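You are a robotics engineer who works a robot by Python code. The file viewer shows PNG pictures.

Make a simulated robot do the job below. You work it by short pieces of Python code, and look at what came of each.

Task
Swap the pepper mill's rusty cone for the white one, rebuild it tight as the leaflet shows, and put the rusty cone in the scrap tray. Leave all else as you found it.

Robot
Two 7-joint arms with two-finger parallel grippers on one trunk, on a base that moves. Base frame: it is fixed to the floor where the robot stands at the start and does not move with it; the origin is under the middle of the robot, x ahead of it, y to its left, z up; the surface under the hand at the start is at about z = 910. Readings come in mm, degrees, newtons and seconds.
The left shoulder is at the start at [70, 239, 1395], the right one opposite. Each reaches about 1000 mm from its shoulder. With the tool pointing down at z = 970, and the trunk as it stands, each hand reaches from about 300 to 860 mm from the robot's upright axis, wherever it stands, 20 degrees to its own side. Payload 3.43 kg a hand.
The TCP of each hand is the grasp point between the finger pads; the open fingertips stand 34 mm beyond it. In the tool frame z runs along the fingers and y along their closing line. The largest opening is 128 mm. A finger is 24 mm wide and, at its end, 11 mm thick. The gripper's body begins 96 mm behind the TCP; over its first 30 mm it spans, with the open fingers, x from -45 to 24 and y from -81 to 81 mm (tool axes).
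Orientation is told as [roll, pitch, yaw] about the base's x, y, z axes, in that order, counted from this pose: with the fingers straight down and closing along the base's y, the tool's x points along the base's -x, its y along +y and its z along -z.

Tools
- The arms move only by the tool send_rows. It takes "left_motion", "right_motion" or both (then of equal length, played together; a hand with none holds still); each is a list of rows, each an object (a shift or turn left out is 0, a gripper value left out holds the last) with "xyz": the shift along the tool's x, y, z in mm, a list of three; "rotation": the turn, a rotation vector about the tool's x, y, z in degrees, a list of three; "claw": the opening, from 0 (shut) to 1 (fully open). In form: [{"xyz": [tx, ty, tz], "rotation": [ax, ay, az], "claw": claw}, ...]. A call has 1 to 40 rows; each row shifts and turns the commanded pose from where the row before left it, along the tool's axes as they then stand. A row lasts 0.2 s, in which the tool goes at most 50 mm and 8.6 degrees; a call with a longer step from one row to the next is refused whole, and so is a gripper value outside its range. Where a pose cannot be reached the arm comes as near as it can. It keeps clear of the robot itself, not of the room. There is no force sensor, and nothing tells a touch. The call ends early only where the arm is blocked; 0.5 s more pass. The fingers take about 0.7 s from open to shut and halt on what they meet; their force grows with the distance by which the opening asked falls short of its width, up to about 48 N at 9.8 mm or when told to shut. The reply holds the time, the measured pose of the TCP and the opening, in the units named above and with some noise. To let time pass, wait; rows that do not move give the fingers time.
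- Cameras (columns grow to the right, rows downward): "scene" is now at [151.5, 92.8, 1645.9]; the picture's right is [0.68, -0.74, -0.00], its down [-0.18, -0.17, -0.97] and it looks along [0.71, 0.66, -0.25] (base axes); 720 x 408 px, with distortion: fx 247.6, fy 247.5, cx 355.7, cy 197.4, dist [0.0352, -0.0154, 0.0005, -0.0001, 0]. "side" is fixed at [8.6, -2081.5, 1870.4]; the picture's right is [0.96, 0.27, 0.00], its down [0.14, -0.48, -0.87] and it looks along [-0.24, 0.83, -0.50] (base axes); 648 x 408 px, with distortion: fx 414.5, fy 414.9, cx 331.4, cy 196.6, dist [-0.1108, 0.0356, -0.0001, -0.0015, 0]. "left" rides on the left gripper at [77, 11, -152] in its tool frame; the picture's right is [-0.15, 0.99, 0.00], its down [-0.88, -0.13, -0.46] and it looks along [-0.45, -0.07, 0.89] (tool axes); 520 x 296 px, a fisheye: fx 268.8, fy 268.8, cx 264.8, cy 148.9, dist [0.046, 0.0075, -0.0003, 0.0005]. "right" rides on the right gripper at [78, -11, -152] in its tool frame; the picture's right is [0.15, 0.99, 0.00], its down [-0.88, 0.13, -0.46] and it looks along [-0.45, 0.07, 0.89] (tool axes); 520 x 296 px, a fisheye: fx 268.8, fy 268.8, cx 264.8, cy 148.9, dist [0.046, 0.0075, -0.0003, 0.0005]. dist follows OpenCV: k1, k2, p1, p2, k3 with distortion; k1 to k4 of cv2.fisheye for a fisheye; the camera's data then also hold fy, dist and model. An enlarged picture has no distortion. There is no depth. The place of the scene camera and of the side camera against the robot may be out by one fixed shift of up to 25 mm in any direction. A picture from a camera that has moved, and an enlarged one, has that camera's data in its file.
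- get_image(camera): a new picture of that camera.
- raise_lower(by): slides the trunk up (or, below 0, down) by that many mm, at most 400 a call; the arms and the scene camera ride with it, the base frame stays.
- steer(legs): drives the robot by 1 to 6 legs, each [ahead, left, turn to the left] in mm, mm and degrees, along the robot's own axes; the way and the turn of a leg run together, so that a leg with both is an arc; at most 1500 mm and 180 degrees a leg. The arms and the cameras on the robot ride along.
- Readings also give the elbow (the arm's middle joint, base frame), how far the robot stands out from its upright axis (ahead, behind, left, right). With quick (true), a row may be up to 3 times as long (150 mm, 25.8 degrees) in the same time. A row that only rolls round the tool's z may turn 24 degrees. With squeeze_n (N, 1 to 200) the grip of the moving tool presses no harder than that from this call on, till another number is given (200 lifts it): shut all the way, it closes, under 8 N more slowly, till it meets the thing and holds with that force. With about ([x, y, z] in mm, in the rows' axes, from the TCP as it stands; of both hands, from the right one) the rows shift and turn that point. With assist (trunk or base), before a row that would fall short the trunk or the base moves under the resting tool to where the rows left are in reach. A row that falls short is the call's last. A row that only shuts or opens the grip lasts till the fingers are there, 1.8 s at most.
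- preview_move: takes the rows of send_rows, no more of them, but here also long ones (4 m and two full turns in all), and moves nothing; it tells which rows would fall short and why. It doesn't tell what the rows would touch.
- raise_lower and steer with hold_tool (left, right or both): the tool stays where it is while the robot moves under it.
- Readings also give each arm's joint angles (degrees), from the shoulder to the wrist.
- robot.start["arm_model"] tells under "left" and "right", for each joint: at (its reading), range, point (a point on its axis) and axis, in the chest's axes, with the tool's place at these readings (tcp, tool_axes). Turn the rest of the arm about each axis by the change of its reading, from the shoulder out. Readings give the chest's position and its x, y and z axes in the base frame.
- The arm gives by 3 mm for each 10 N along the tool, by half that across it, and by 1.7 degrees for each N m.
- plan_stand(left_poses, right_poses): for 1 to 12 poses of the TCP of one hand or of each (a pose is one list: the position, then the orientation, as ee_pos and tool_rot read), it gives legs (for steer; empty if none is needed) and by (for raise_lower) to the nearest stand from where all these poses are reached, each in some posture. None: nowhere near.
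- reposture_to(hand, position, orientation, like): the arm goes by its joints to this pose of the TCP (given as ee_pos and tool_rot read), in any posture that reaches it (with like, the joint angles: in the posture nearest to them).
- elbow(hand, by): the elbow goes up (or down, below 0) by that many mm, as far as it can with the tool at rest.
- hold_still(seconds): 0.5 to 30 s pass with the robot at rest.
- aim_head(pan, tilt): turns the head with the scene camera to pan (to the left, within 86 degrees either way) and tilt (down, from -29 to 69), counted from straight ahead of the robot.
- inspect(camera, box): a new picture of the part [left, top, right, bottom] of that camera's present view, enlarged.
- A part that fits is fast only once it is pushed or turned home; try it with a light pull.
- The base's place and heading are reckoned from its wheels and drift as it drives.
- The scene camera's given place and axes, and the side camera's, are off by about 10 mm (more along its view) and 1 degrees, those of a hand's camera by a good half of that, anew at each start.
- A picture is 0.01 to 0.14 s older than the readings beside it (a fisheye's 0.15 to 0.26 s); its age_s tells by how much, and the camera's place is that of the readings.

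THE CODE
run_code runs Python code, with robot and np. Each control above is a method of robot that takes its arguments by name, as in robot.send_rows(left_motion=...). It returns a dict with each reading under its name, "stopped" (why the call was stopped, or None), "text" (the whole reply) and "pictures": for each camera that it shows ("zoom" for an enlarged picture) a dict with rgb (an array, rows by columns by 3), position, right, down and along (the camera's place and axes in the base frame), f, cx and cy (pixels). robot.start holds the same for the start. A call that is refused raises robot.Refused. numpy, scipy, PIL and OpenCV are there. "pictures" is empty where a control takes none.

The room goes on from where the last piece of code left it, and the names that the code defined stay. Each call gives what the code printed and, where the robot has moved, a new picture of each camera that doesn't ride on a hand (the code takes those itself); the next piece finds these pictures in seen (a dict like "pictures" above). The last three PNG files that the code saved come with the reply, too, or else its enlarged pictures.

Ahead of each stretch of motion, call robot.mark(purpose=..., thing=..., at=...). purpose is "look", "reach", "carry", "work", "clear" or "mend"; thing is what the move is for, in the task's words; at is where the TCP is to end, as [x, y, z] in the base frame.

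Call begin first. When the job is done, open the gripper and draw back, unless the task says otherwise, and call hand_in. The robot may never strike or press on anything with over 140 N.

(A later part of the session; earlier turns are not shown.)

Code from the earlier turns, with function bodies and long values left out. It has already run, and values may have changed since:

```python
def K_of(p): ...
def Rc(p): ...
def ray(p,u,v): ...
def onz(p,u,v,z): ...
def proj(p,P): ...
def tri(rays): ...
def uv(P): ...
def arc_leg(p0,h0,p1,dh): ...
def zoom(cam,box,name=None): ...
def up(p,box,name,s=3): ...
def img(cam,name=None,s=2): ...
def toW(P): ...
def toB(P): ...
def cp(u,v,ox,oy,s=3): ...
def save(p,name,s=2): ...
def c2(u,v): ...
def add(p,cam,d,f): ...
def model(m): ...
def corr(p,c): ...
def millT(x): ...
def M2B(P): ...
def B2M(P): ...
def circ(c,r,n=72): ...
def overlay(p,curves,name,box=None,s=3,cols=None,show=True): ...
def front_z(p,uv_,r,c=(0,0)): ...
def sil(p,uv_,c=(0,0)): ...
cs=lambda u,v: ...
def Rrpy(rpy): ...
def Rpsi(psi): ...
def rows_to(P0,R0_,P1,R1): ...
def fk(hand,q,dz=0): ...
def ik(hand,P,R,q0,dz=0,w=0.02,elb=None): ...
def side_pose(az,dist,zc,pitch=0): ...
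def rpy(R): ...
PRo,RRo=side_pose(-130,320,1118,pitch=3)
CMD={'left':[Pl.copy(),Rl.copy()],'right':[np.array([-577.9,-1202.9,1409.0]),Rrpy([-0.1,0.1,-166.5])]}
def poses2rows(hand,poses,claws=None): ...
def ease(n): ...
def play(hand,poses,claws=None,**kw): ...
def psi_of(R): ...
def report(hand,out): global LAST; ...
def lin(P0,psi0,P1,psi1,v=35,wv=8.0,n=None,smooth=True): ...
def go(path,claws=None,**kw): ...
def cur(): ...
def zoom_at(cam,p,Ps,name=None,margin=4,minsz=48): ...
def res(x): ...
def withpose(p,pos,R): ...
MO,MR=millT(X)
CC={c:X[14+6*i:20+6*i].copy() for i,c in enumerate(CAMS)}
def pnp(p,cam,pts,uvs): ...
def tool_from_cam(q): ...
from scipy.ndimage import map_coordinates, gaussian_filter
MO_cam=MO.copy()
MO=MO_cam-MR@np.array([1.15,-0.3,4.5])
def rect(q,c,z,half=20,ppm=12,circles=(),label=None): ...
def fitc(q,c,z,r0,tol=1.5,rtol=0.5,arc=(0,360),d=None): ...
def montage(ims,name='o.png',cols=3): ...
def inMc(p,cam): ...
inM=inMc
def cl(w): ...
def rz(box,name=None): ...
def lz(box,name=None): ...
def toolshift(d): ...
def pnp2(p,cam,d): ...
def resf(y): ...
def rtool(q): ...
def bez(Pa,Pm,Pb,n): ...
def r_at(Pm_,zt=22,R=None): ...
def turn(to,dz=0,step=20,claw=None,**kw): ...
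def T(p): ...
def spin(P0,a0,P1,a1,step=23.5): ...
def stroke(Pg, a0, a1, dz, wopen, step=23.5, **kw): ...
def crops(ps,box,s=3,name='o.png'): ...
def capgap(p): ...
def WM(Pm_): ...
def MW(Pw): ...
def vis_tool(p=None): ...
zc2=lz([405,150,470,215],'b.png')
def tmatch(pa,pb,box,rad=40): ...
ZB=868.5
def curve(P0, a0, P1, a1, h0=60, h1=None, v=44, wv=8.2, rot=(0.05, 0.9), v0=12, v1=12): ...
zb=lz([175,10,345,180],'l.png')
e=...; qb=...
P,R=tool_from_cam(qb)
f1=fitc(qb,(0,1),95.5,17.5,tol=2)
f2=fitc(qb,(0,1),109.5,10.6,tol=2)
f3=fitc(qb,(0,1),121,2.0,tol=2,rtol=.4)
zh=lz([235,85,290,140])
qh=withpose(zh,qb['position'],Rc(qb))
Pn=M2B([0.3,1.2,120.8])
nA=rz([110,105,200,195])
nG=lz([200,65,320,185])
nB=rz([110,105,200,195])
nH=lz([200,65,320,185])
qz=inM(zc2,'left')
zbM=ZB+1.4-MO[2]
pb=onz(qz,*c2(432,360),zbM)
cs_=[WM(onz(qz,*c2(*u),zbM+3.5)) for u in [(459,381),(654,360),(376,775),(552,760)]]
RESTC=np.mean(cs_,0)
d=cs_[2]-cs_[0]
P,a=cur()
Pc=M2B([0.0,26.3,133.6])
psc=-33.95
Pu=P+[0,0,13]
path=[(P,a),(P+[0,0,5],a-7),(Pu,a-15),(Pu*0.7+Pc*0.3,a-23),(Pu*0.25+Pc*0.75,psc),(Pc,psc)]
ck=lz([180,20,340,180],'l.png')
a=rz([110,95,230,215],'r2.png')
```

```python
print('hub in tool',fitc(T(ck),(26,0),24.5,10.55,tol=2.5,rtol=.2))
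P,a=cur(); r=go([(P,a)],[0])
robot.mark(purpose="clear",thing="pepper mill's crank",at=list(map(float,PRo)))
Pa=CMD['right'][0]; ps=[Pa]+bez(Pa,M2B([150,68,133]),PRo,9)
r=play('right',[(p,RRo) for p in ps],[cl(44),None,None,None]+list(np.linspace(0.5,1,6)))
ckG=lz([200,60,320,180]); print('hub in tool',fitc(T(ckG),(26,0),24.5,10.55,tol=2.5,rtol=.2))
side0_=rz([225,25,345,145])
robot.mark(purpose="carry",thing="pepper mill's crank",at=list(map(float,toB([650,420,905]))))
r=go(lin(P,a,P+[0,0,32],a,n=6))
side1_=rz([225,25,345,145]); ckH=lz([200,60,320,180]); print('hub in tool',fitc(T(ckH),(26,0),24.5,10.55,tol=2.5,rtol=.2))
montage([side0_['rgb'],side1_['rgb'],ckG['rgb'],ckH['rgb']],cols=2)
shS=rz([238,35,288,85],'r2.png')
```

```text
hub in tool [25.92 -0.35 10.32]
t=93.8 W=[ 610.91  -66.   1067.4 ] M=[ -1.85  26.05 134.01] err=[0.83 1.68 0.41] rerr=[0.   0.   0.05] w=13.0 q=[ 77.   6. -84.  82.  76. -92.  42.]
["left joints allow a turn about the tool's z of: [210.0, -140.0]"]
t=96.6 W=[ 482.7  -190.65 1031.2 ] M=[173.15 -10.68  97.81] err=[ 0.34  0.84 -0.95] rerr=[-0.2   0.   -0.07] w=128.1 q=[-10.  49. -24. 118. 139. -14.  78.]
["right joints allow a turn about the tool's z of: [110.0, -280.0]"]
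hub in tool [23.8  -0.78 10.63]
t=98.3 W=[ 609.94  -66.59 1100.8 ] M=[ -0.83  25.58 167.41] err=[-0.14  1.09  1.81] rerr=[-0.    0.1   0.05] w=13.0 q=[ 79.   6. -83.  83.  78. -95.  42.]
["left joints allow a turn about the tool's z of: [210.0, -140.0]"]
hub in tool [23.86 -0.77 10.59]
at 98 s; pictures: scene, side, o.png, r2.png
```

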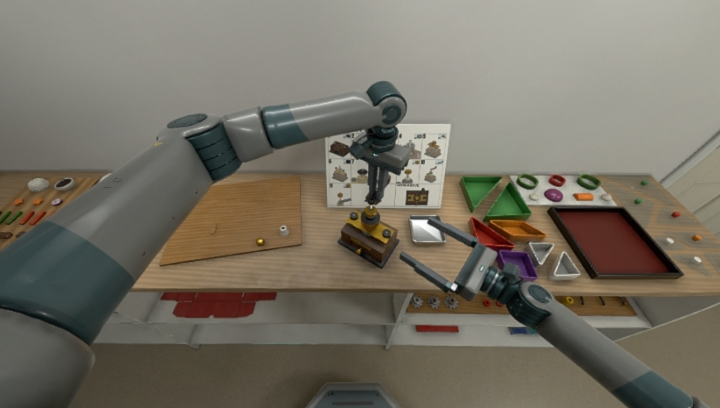

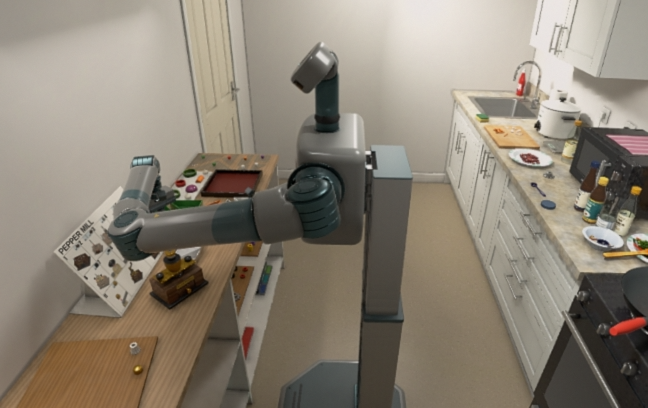

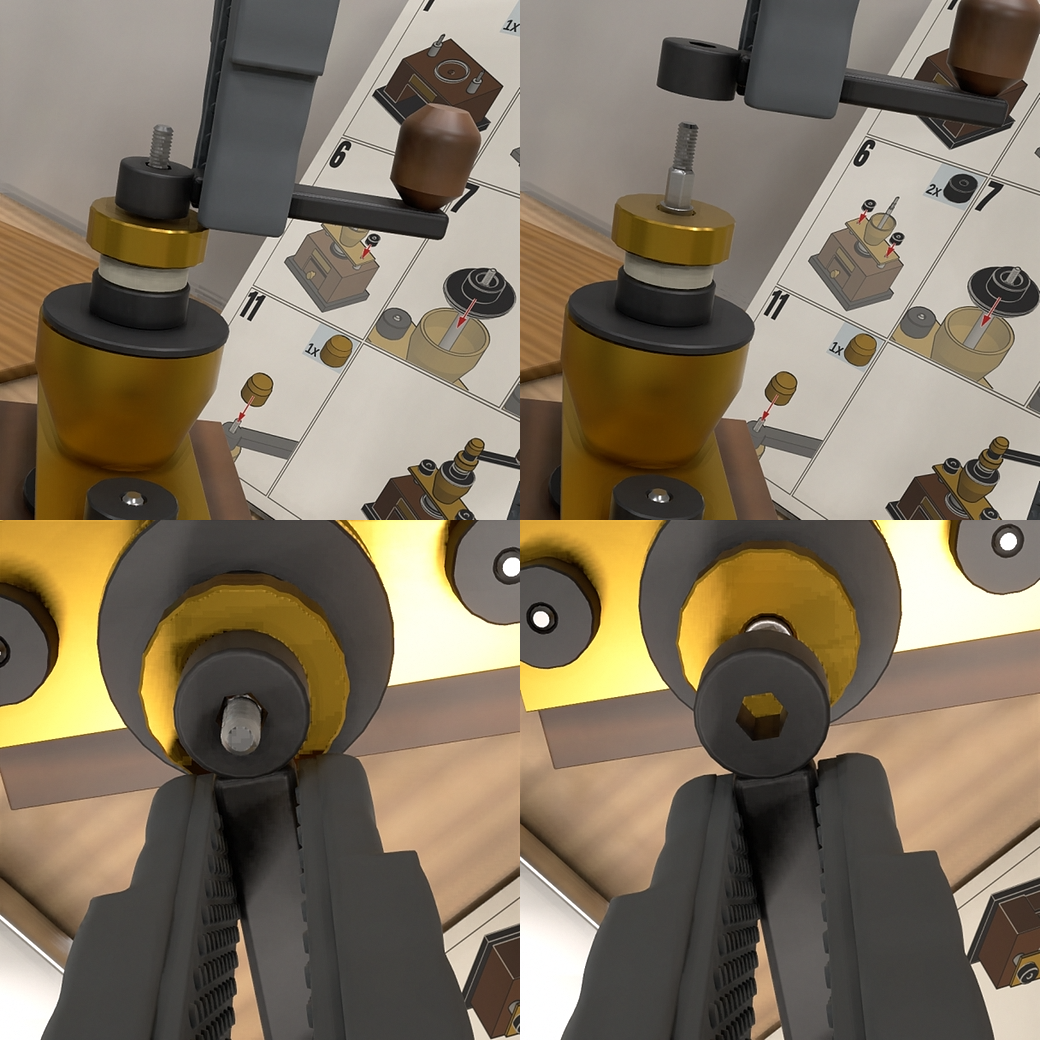

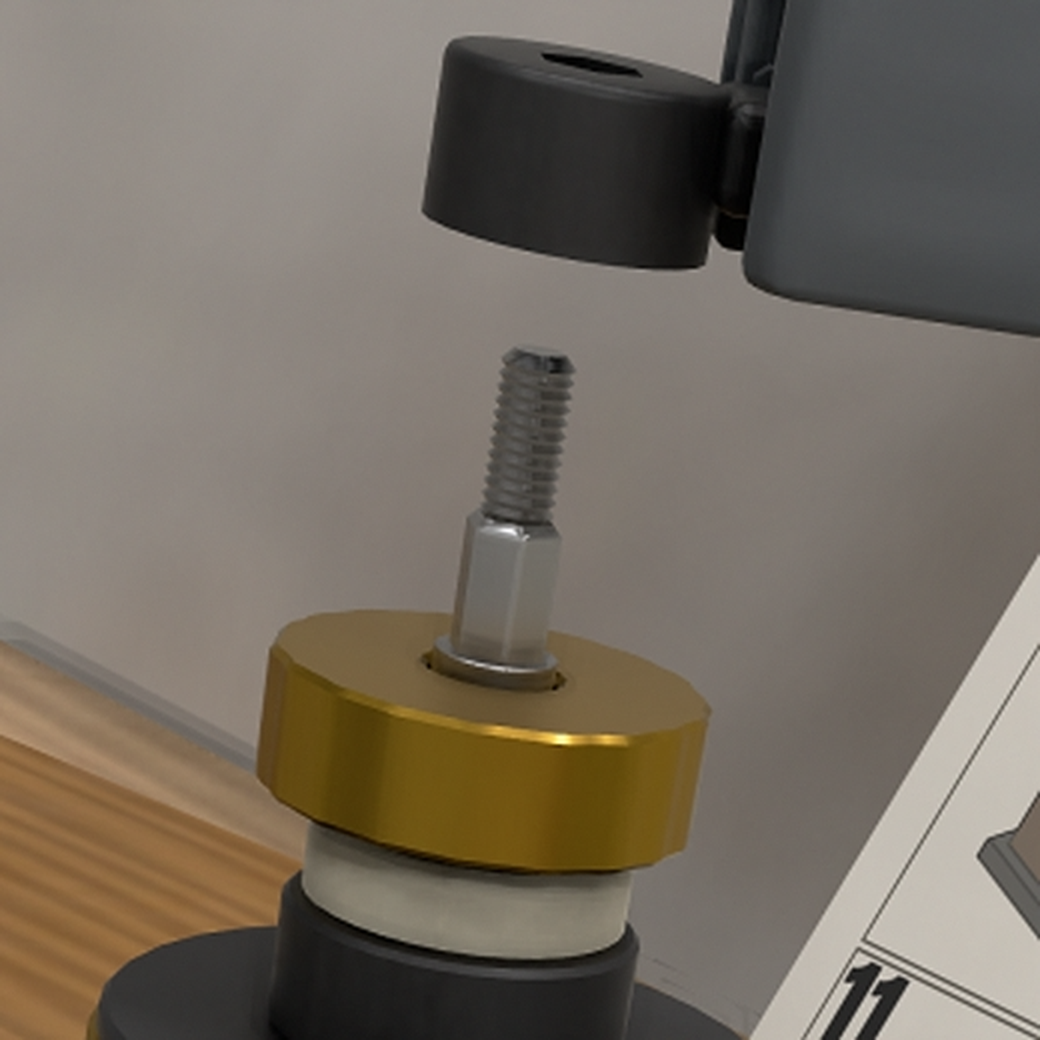

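```python
u=np.array([np.cos(np.radians(-80)),np.sin(np.radians(-80))])
hubW=RESTC[:2]-u*74; CRK=np.r_[hubW+u*23.8,ZB+34.0]; print(hubW,CRK)
robot.mark(purpose="carry",thing="pepper mill's crank",at=list(map(float,toB(CRK))))
path=curve(*cur(),toB(CRK),-80,h0=1170,h1=1080,v0=5,v1=15)
print([tuple(int(v) for v in np.round(toW(p))) for p,a in path])
r=go(path)
pl=img('left','l.png'); ckB=lz([200,60,320,180]); print('hub in tool',fitc(T(ckB),(24,0),24.5,10.55,tol=2.5,rtol=.2))
def sz(Pw,half=22,name=None):
    q=proj(corr(seen['scene'],CC['scene']),toB(Pw)+(MO_cam-MO))[0]; z=zoom('scene',[q[0]-half*1.76,q[1]-half,q[0]+half*1.76,q[1]+half])
    if name: save(z,name,1)
    return z
a=sz([640,500,880],30,'s.png')
```

```text
[628.38 547.05] [632.51 523.61 902.5 ]
[(610, -67, 1107), (610, -57, 1117), (611, -38, 1122), (612, -14, 1125), (613, 15, 1126), (614, 47, 1124), (616, 82, 1121), (617, 120, 1117), (619, 159, 1111), (620, 200, 1103), (622, 240, 1093), (623, 281, 1083), (625, 322, 1070), (626, 360, 1057), (628, 397, 1041), (629, 431, 1025), (630, 461, 1006), (631, 487, 986), (632, 506, 965), (632, 518, 944), (632, 523, 925), (633, 524, 911), (633, 524, 902)]
t=103.2 W=[633.3  525.42 905.6 ] M=[-504.94 -285.69  -27.79] err=[0.79 1.81 3.1 ] rerr=[ 0.1  0.1 -0.2] w=13.0 q=[ 62.  54. -83.  67.  81. -69. -66.]
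["left joints allow a turn about the tool's z of: [100.0, -240.0]"]
hub in tool [23.39 -0.42 10.64]
at 103 s; pictures: scene, side, l.png, s.png
```

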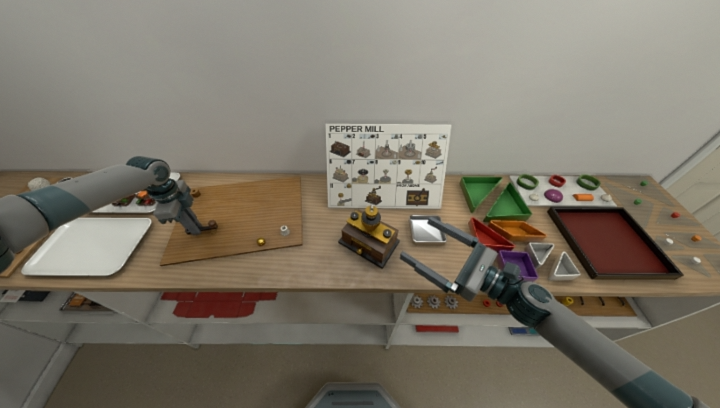

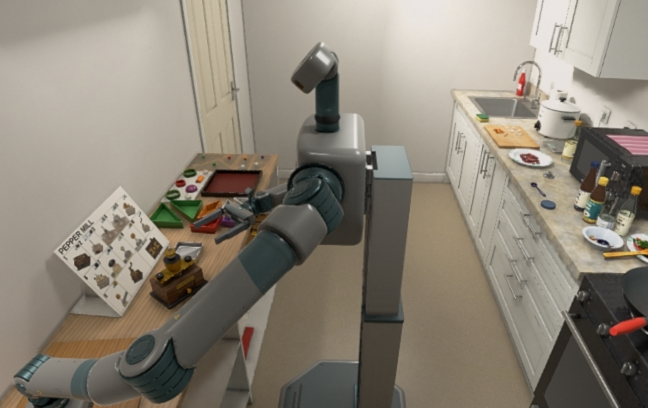

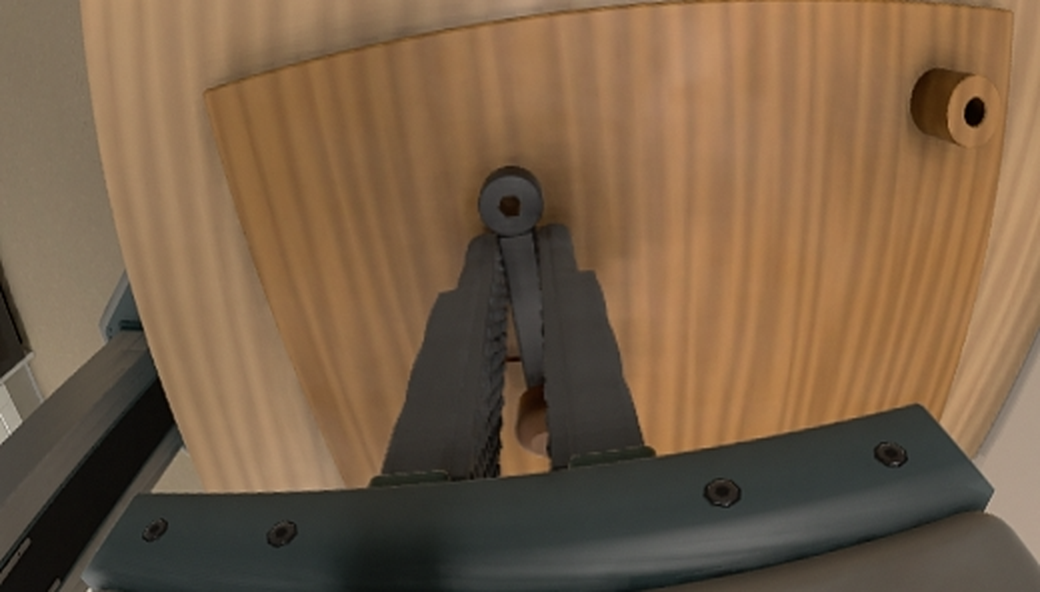

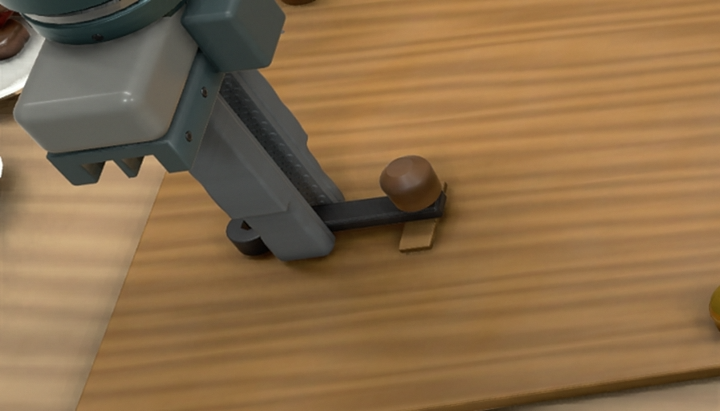

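```python
robot.mark(purpose="clear",thing="pepper mill's crank",at=list(map(float,toB(CRK+[0,0,50]))))
P,a=cur(); P1=P+[0,0,2.5]
r=go([(P1,a),(P1,a)],[None,cl(28)])
ckR=lz([200,60,320,180]); print('hub in tool',fitc(T(ckR),(24,0),24.5,10.55,tol=2.5,rtol=.2)); CRKcmd=cur()
robot.mark(purpose="reach",thing="pepper mill's brass nut",at=list(map(float,M2B([0,0,122]))))
path=curve(*cur(),M2B([0.2,0.8,120.5]),-242,h0=1130,h1=1230,v0=45,v1=45,rot=(0.08,0.88))
print(len(path),[tuple(int(v) for v in np.round(toW(p))) for p,a in path[::2]])
r=go(path,[None,None,None]+list(np.linspace(cl(28),cl(46),6))+[None]*(len(path)-9))
nG=lz([200,65,320,185],'l.png'); print(fitc(T(nG),(0,0),26,17.45,tol=2.5,rtol=.2)); a=rz([238,35,288,85],'r2.png')
```

```text
t=104.6 W=[632.81 523.79 906.2 ] M=[-503.31 -285.2   -27.19] err=[0.29 0.18 1.2 ] rerr=[ 0.  -0.1  0.1] w=27.9 q=[ 62.  54. -83.  68.  80. -69. -66.]
["left joints allow a turn about the tool's z of: [100.0, -240.0]"]
hub in tool [25.95 -0.04 10.5 ]
36 [(633, 524, 910), (633, 524, 929), (632, 523, 958), (632, 512, 993), (630, 486, 1028), (627, 447, 1059), (623, 399, 1086), (619, 346, 1109), (615, 289, 1128), (610, 230, 1142), (606, 171, 1152), (601, 114, 1158), (597, 59, 1158), (594, 9, 1152), (590, -32, 1136), (589, -53, 1107), (589, -54, 1078), (589, -54, 1059)]
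t=113.1 W=[ 588.97  -54.62 1054.7 ] M=[  0.96   1.49 121.31] err=[ 0.15 -1.02  0.81] rerr=[-0.1  0.1  0.2] w=46.3 q=[  80.    8.  -91.   87.   80.  -87. -163.]
["left joints allow a turn about the tool's z of: [10.0, -340.0]"]
[-2.55 -1.72 18.03]
at 113 s; pictures: scene, side, l.png, r2.png
```

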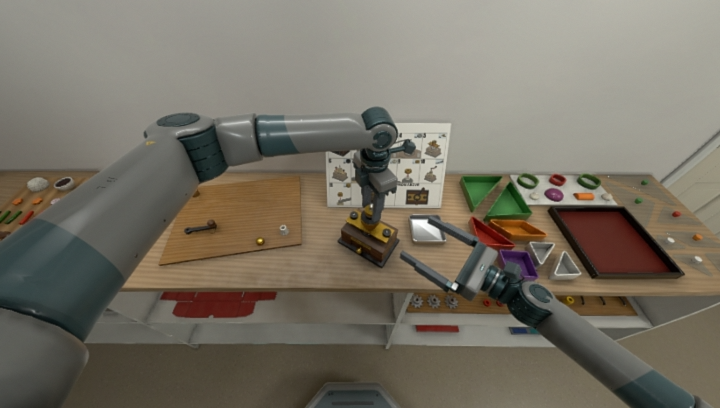

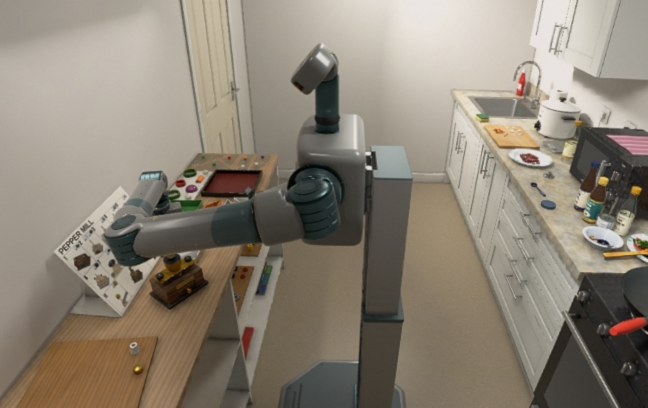

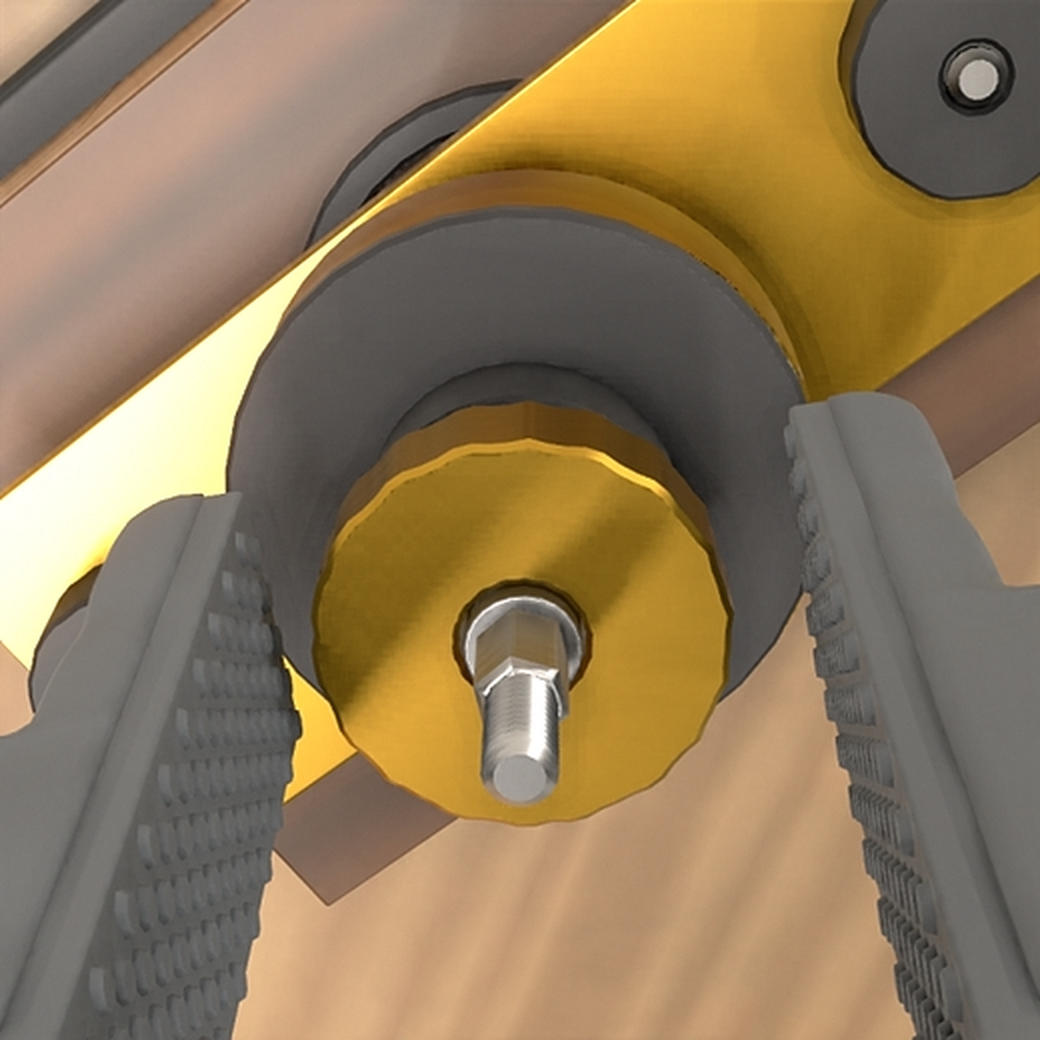

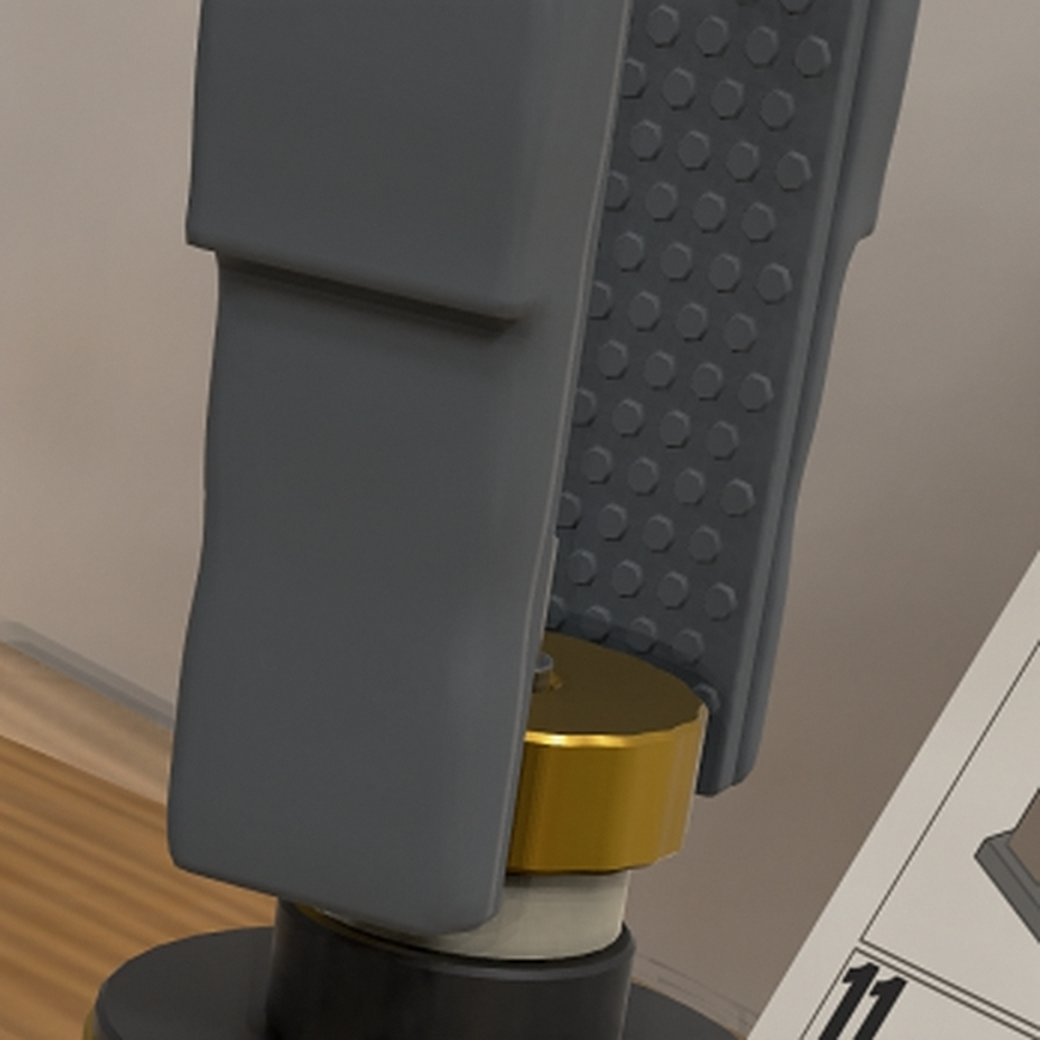

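```python
ims=[]
for z in (22,26):
    f=fitc(T(nG),(-1.5,-1.5),z,17.6,tol=3,rtol=.6); b=onz(T(nG),*c2(523,644),z); print(z,f,b); ims.append(rect(T(nG),(0,0),z,24,12,[f]))
print(onz(T(nG),*c2(520,776),0.3))
montage(ims)
print(vis_tool()[0])
```

```text
22 [-0.78 -1.4  17.62] [-1.16 -1.36 22.  ]
26 [-2.56 -1.72 18.03] [-2.94 -1.68 26.  ]
[-2.19 -1.65  0.3 ]
[ -0.05   1.95 122.49]
at 113 s; pictures: o.png
```

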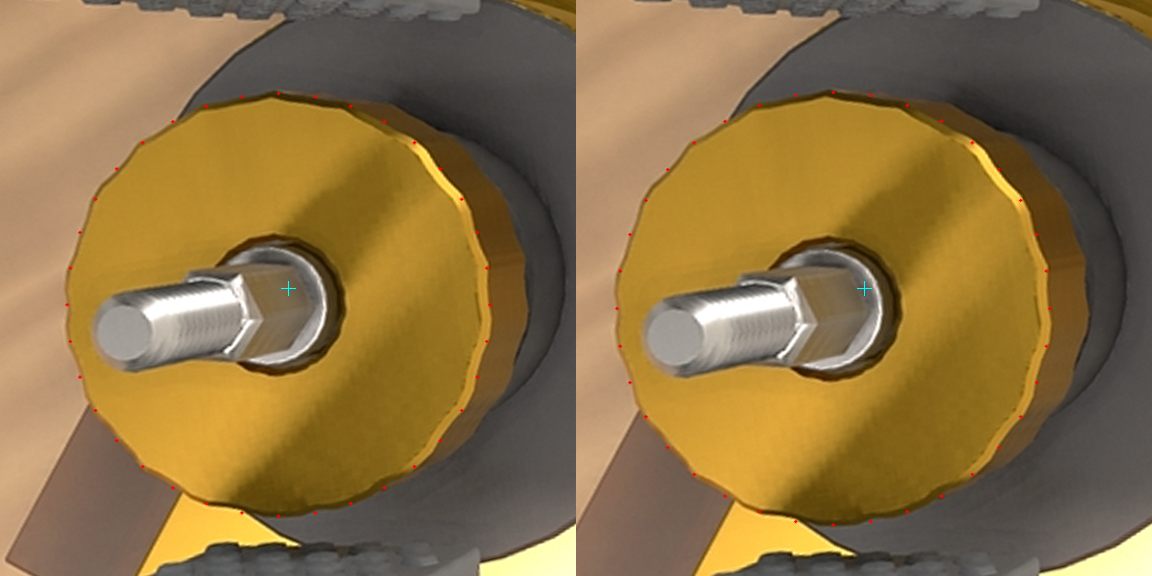

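```python
P,a=cur(); Pg=toolshift([-1.9,-1.4,0])
robot.mark(purpose="work",thing="pepper mill's brass nut",at=list(map(float,Pg)))
r=go([(Pg,a),(Pg,a)],[None,0])
nG=lz([220,100,300,180])
Pn=M2B([-0.3,0.3,120.5])
r=go(spin(Pg,a,Pn,a+90,18))
nH=lz([220,100,300,180]); b=rz([238,35,288,85])
montage([rect(T(nG),(0,0),12,14,18),rect(T(nH),(0,0),12,14,18),b['rgb']])
```

```text
t=113.7 W=[ 588.18  -52.37 1055.3 ] M=[ -0.46  -0.42 121.91] err=[-0.99 -1.1   1.41] rerr=[-0.2  0.1  0.2] w=32.5 q=[  80.    9.  -91.   88.   80.  -87. -163.]
["left joints allow a turn about the tool's z of: [10.0, -340.0]"]
t=115.3 W=[ 588.95  -52.56 1054.5 ] M=[ -0.74   0.33 121.11] err=[0.27 0.35 0.61] rerr=[ 0.1 -0.1  0.2] w=32.5 q=[ 75.   8. -85.  87.  75. -92. -74.]
["left joints allow a turn about the tool's z of: [100.0, -250.0]"]
at 115 s; pictures: scene, side, o.png
```

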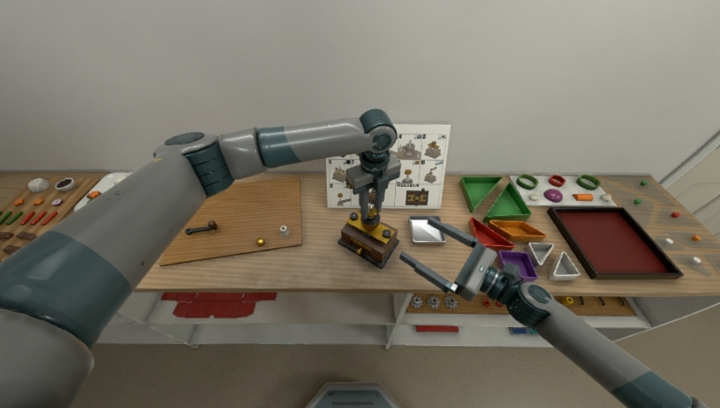

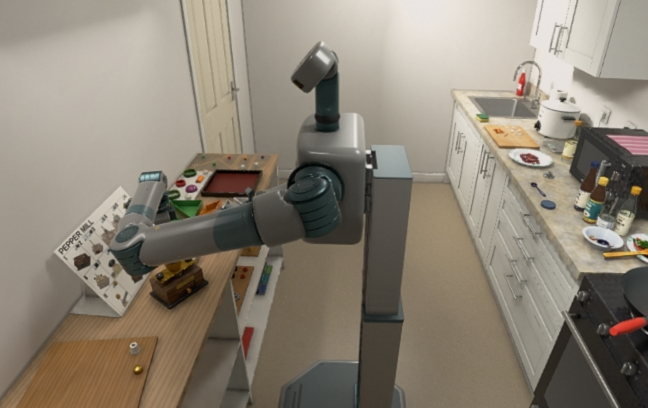

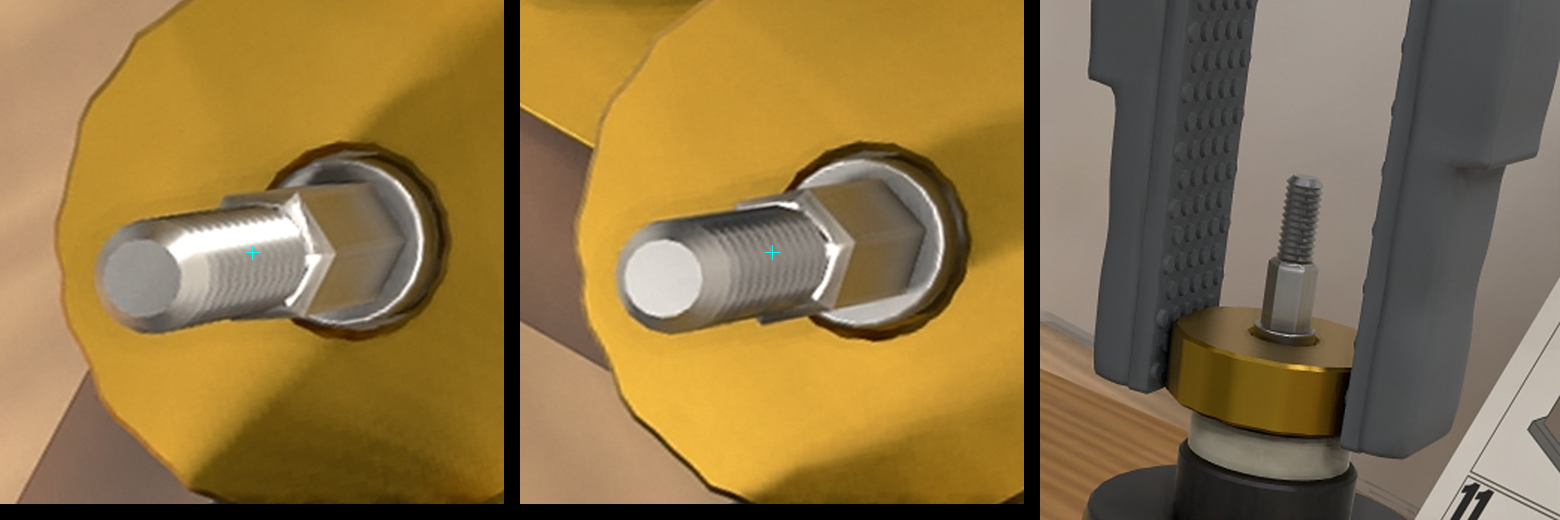

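```python
P,a=cur(); Pd=P+[0,0,-1.5]
r=go([(Pd,a+10)]+spin(Pd,a+10,Pd,62,22))
nI=lz([220,100,300,180]); b2=rz([238,35,288,85])
montage([rect(T(nH),(0,0),12,14,18),rect(T(nI),(0,0),12,14,18)],'o.png')
crops([shS,b,b2],(200,150,330,500),4,'o2.png')
```

```text
t=118.0 W=[ 589.34  -52.24 1056.4 ] M=[ -1.22   0.47 123.01] err=[0.66 0.67 4.01] rerr=[-0.1 -0.2  0.1] w=32.5 q=[  69.    7.  -75.   87.   68. -100.  137.]
["left joints allow a turn about the tool's z of: [310.0, -40.0]"]
at 118 s; pictures: scene, side, o.png, o2.png
```

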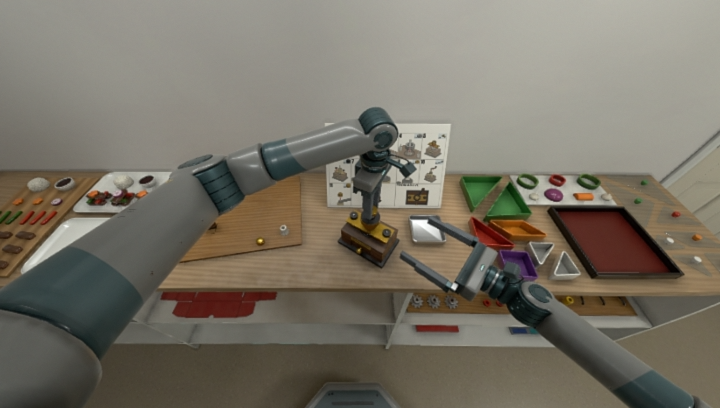

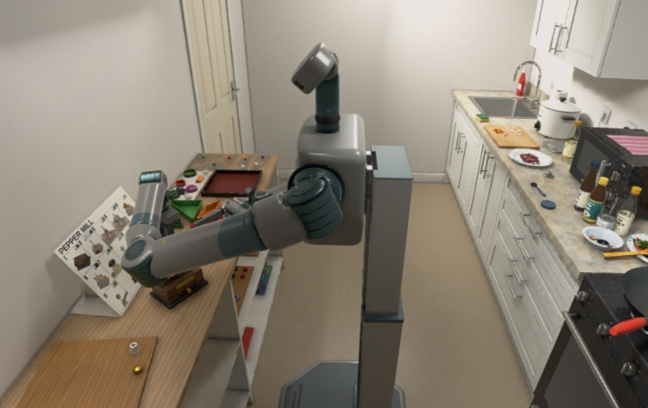

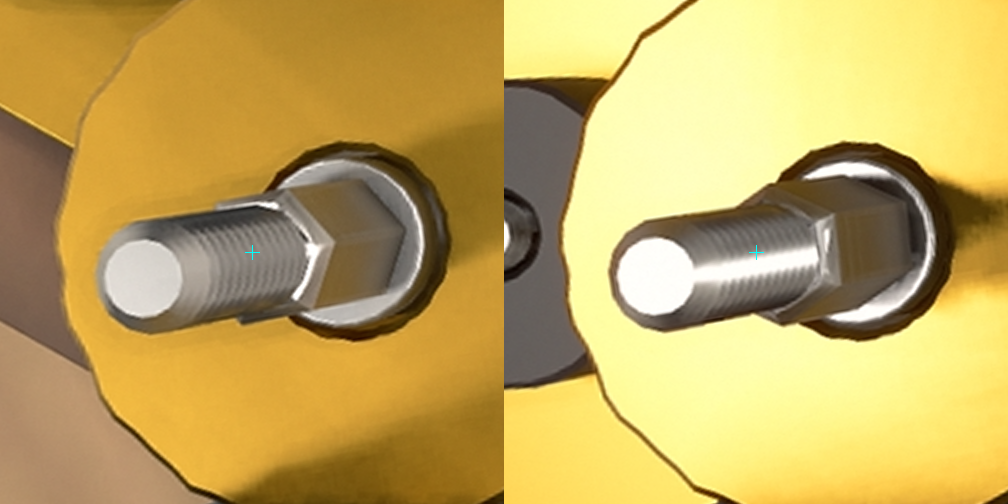

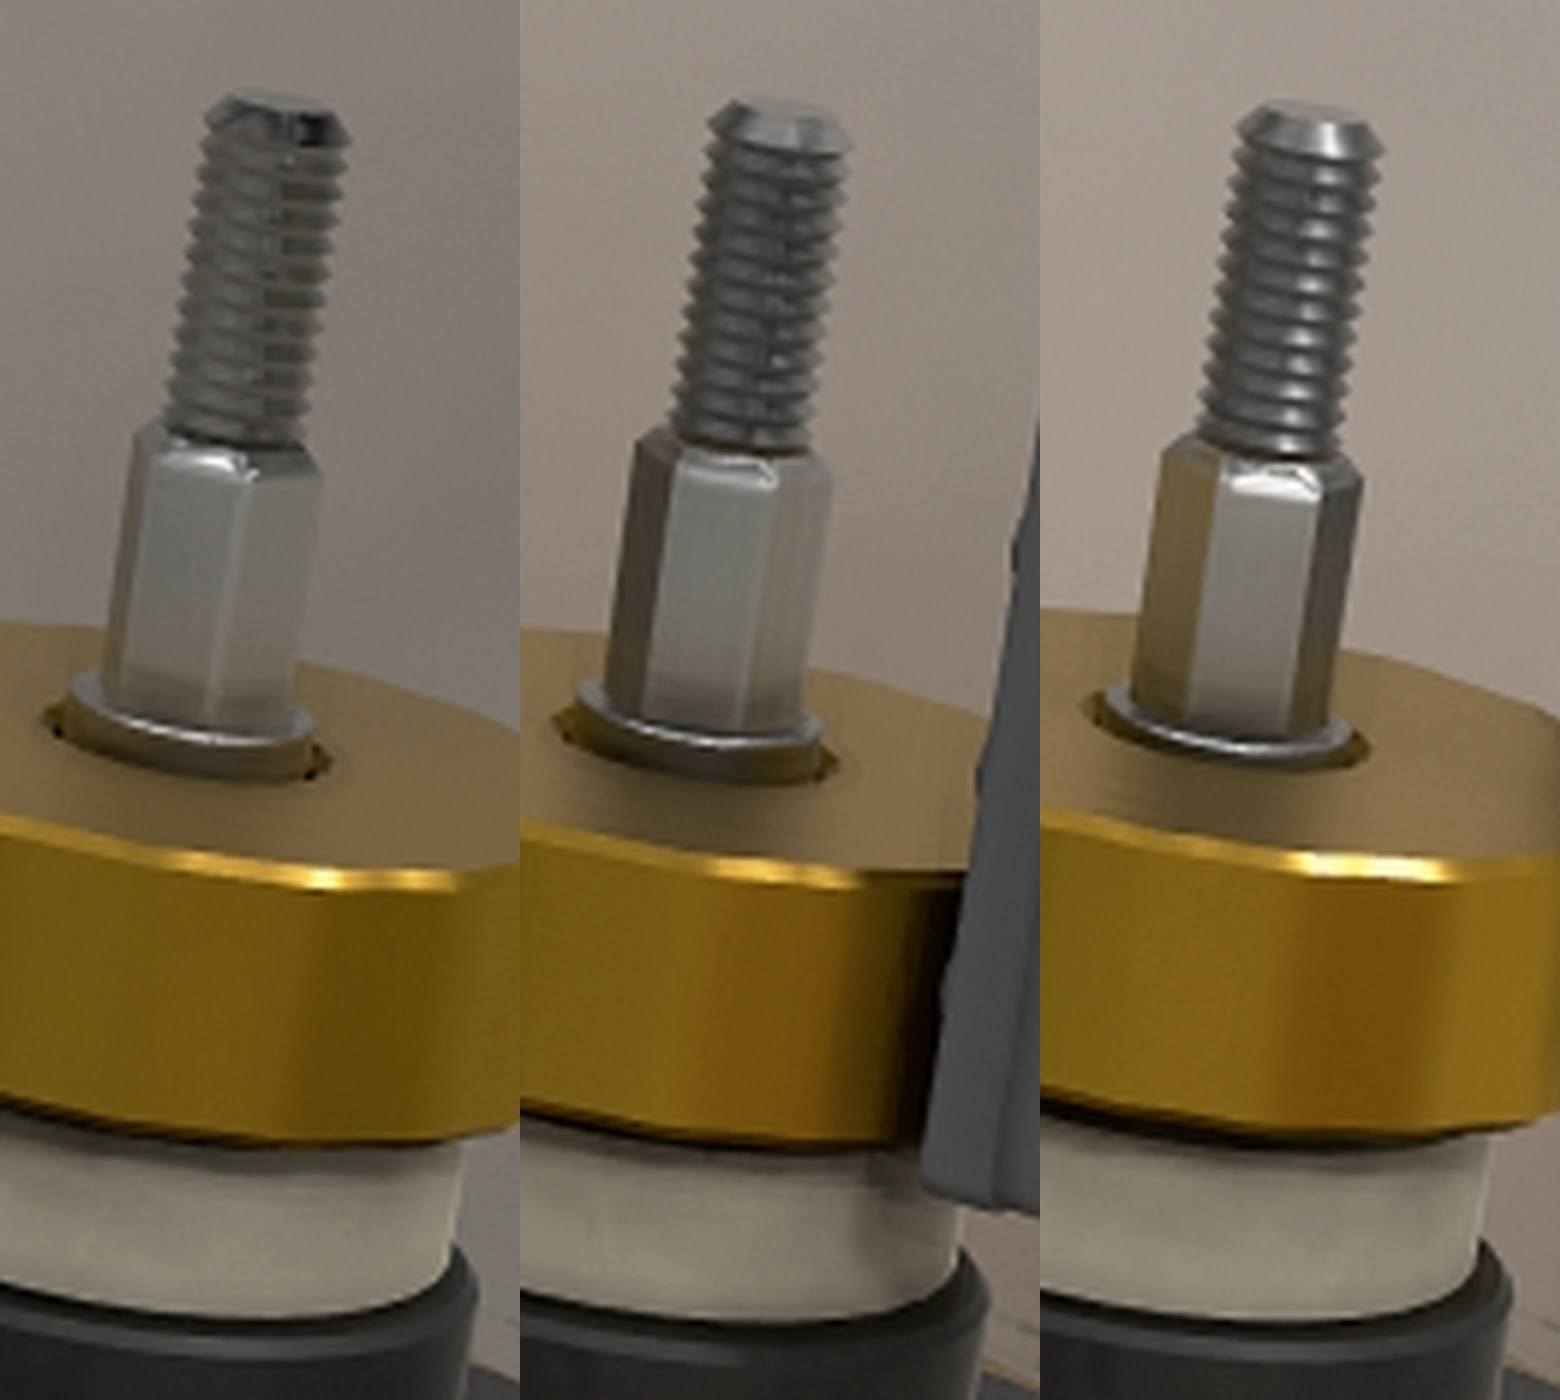

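```python
def stroke2(Pg,a0,a1,press,rise,endlift,wopen,step=23.5,**kw):
    P,a=cur(); Z=np.array([0,0,1.])
    path=[(P,a)]; cw=[cl(wopen)]
    b=spin(P,a,Pg,a0); path+=b; cw+=[None]*len(b)
    path+=[(Pg,a0),(Pg,a0)]; cw+=[None,0]
    f=spin(Pg-Z*press,a0,Pg+Z*(rise-press),a1,step); path+=[(Pg-Z*press,a0)]+f; cw+=[None]*(len(f)+1)
    if endlift is not None: path+=[(Pg+Z*(rise+endlift),a1)]; cw+=[None]
    return go(path,cw,**kw)
def nutgap(p):
    d,v=tmatch(b2,p,(245,168,290,205),45); 
    g=p['rgb'][:,262:280].astype(float).mean(1); gg=g[:,0]-g[:,2]
    y=300+np.argmin(np.diff(gaussian_filter(gg,.7))[300:460])
    return np.round([d[1],v,y,(433-y+d[1])/6.9],2)
print(nutgap(b2),nutgap(b),nutgap(shS))
zc=121.6; nb=(59+8+206)/360; pics=[b2]; g0=nutgap(b2)[3]
for i in range(2):
    r=stroke2(M2B([-0.3,0.3,zc]),-242,80,2.5,1.35,1.3,43); nb+=322/360; zc+=1.34
    p=rz([238,35,288,85]); pics.append(p); g=nutgap(p); print(g,g[3]-g0,nb)
    if not 0.9<g[3]-g0<1.8 or r['stopped']: break
    g0=g[3]
crops(pics,(200,130,330,500),3)
```

```text
[ -0.01   1.   431.     0.29] [ -1.5    0.86 434.    -0.36] [-10.65   0.74 434.    -1.69]
t=125.7 W=[ 588.84  -53.05 1057.3 ] M=[ -0.27   0.5  123.91] err=[ 0.15 -0.14 -0.34] rerr=[-0.3 -0.   0.3] w=34.0 q=[  68.    7.  -73.   87.   67. -102.  155.]
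["left joints allow a turn about the tool's z of: [330.0, -20.0]"]
[ -4.3    0.86 420.     1.26] 0.97 1.6527777777777777
t=133.8 W=[ 587.92  -53.86 1060.3 ] M=[  0.91   0.2  126.91] err=[-0.76 -0.95  1.32] rerr=[-0.1  0.  -0.1] w=32.5 q=[  68.    7.  -73.   88.   66. -102.  155.]
["left joints allow a turn about the tool's z of: [330.0, -20.0]"]
[ -6.99   0.86 411.     2.18] 0.9200000000000002 2.547222222222222
at 134 s; pictures: scene, side, o.png
```

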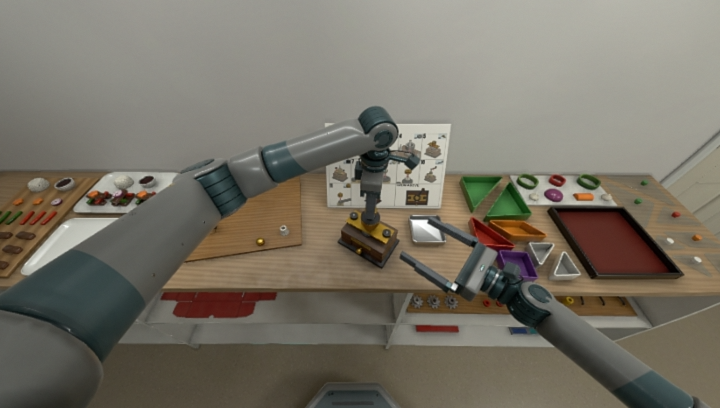

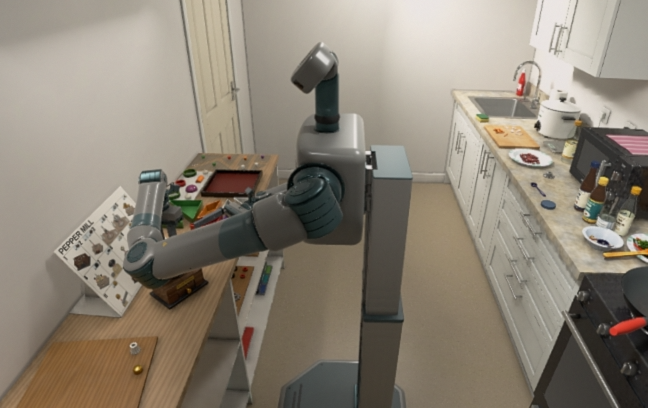

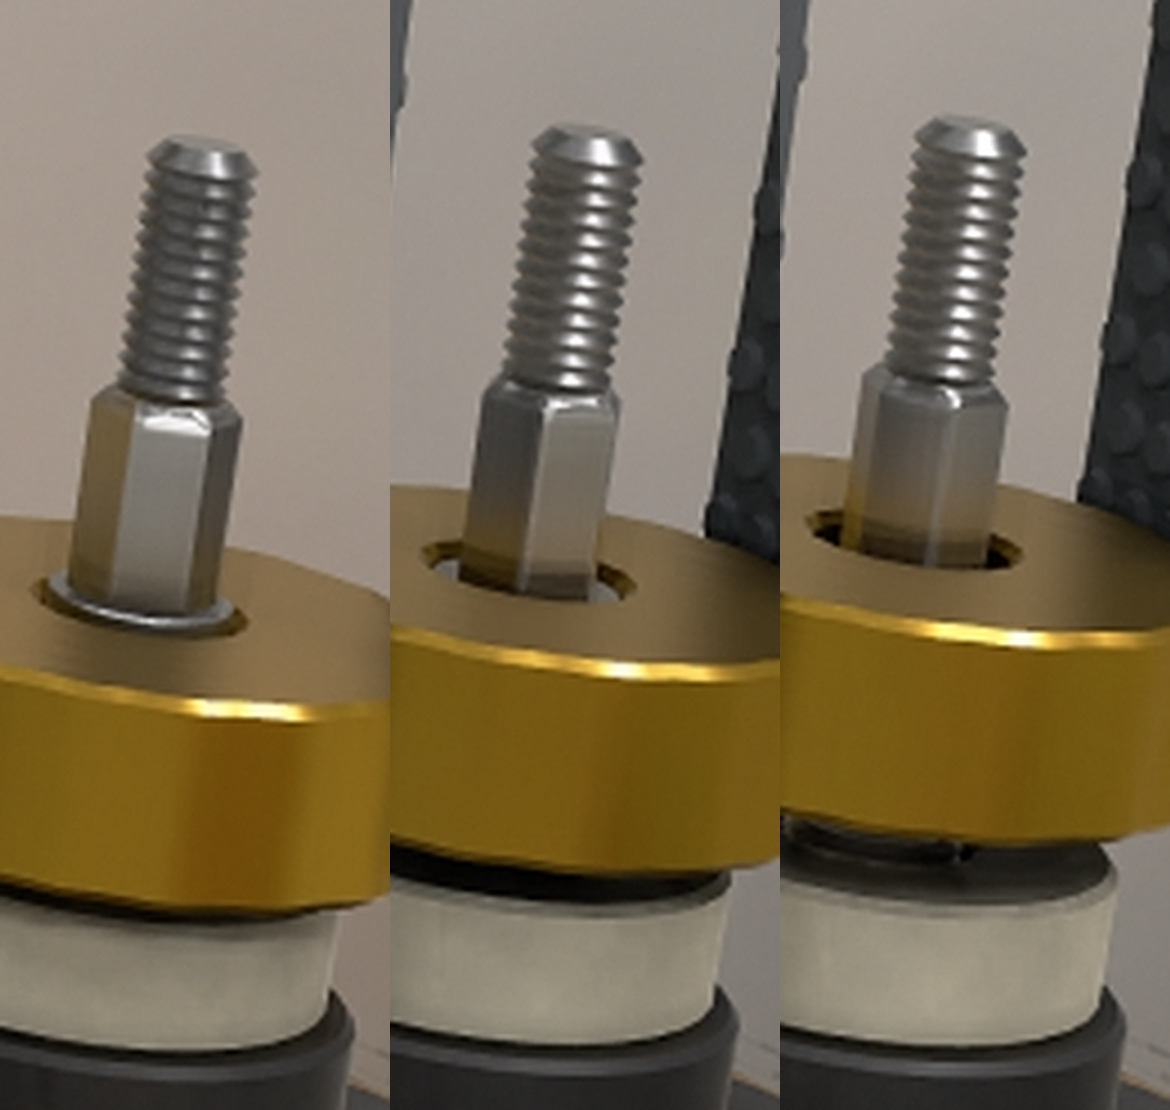

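```python
zc-=0.5; pics=[pics[-1]]; g0=nutgap(pics[0])[3]
for i in range(4):
    r=stroke2(M2B([-0.3,0.3,zc]),-242,80,2.8,1.1,1.6,43); nb+=322/360; zc+=1.05
    p=rz([238,35,288,85]); pics.append(p); g=nutgap(p); print(g,g[3]-g0,nb)
    if not 0.7<g[3]-g0<1.5 or r['stopped']: break
    g0=g[3]
crops(pics,(200,130,330,500),3)
```

```text
t=141.8 W=[ 588.64  -52.59 1060.8 ] M=[ -0.54   0.08 127.41] err=[-0.04  0.32  0.93] rerr=[ 0.  0. -0.] w=32.8 q=[  67.    7.  -73.   88.   66. -102.  155.]
["left joints allow a turn about the tool's z of: [330.0, -20.0]"]
[ -2.73   0.85 403.     3.95] 1.77 3.4416666666666664
at 142 s; pictures: scene, side, o.png
```

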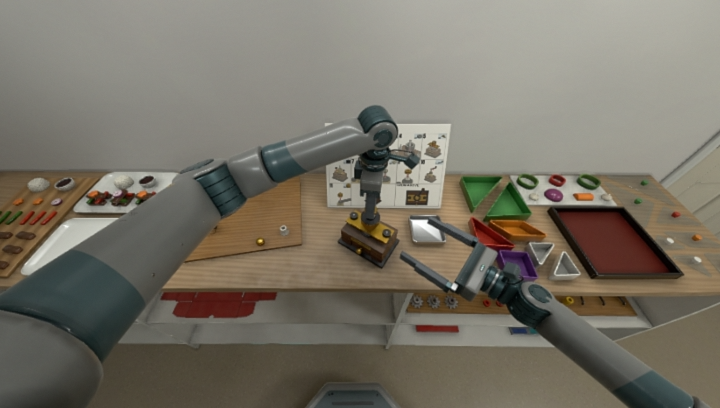

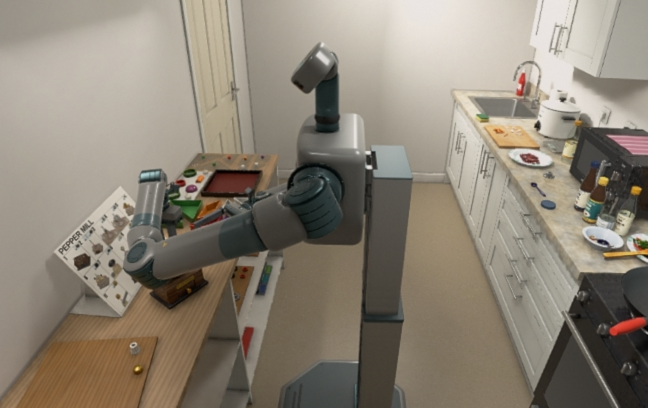

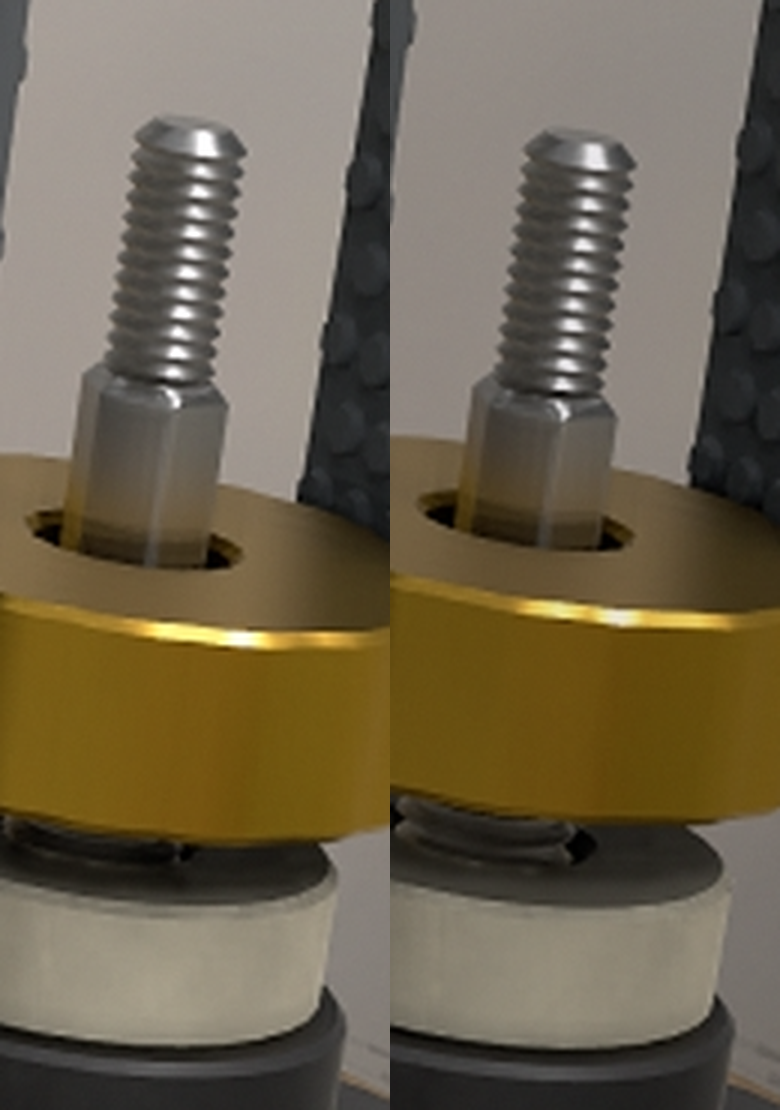

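```python
P,a=cur(); r=go([(P+[0,0,2],a),(P+[0,0,4],a)])
p=rz([238,35,288,85]); print(nutgap(p)); crops([pics[-1],p],(200,130,330,500),2)
```

```text
t=142.7 W=[ 589.97  -51.78 1064.9 ] M=[ -1.96   0.73 131.51] err=[1.28 1.13 1.03] rerr=[ 0.   0.1 -0.1] w=32.8 q=[  68.    7.  -72.   88.   66. -103.  155.]
["left joints allow a turn about the tool's z of: [330.0, -20.0]"]
[ -2.06   0.85 383.     6.95]
at 143 s; pictures: scene, side, o.png
```

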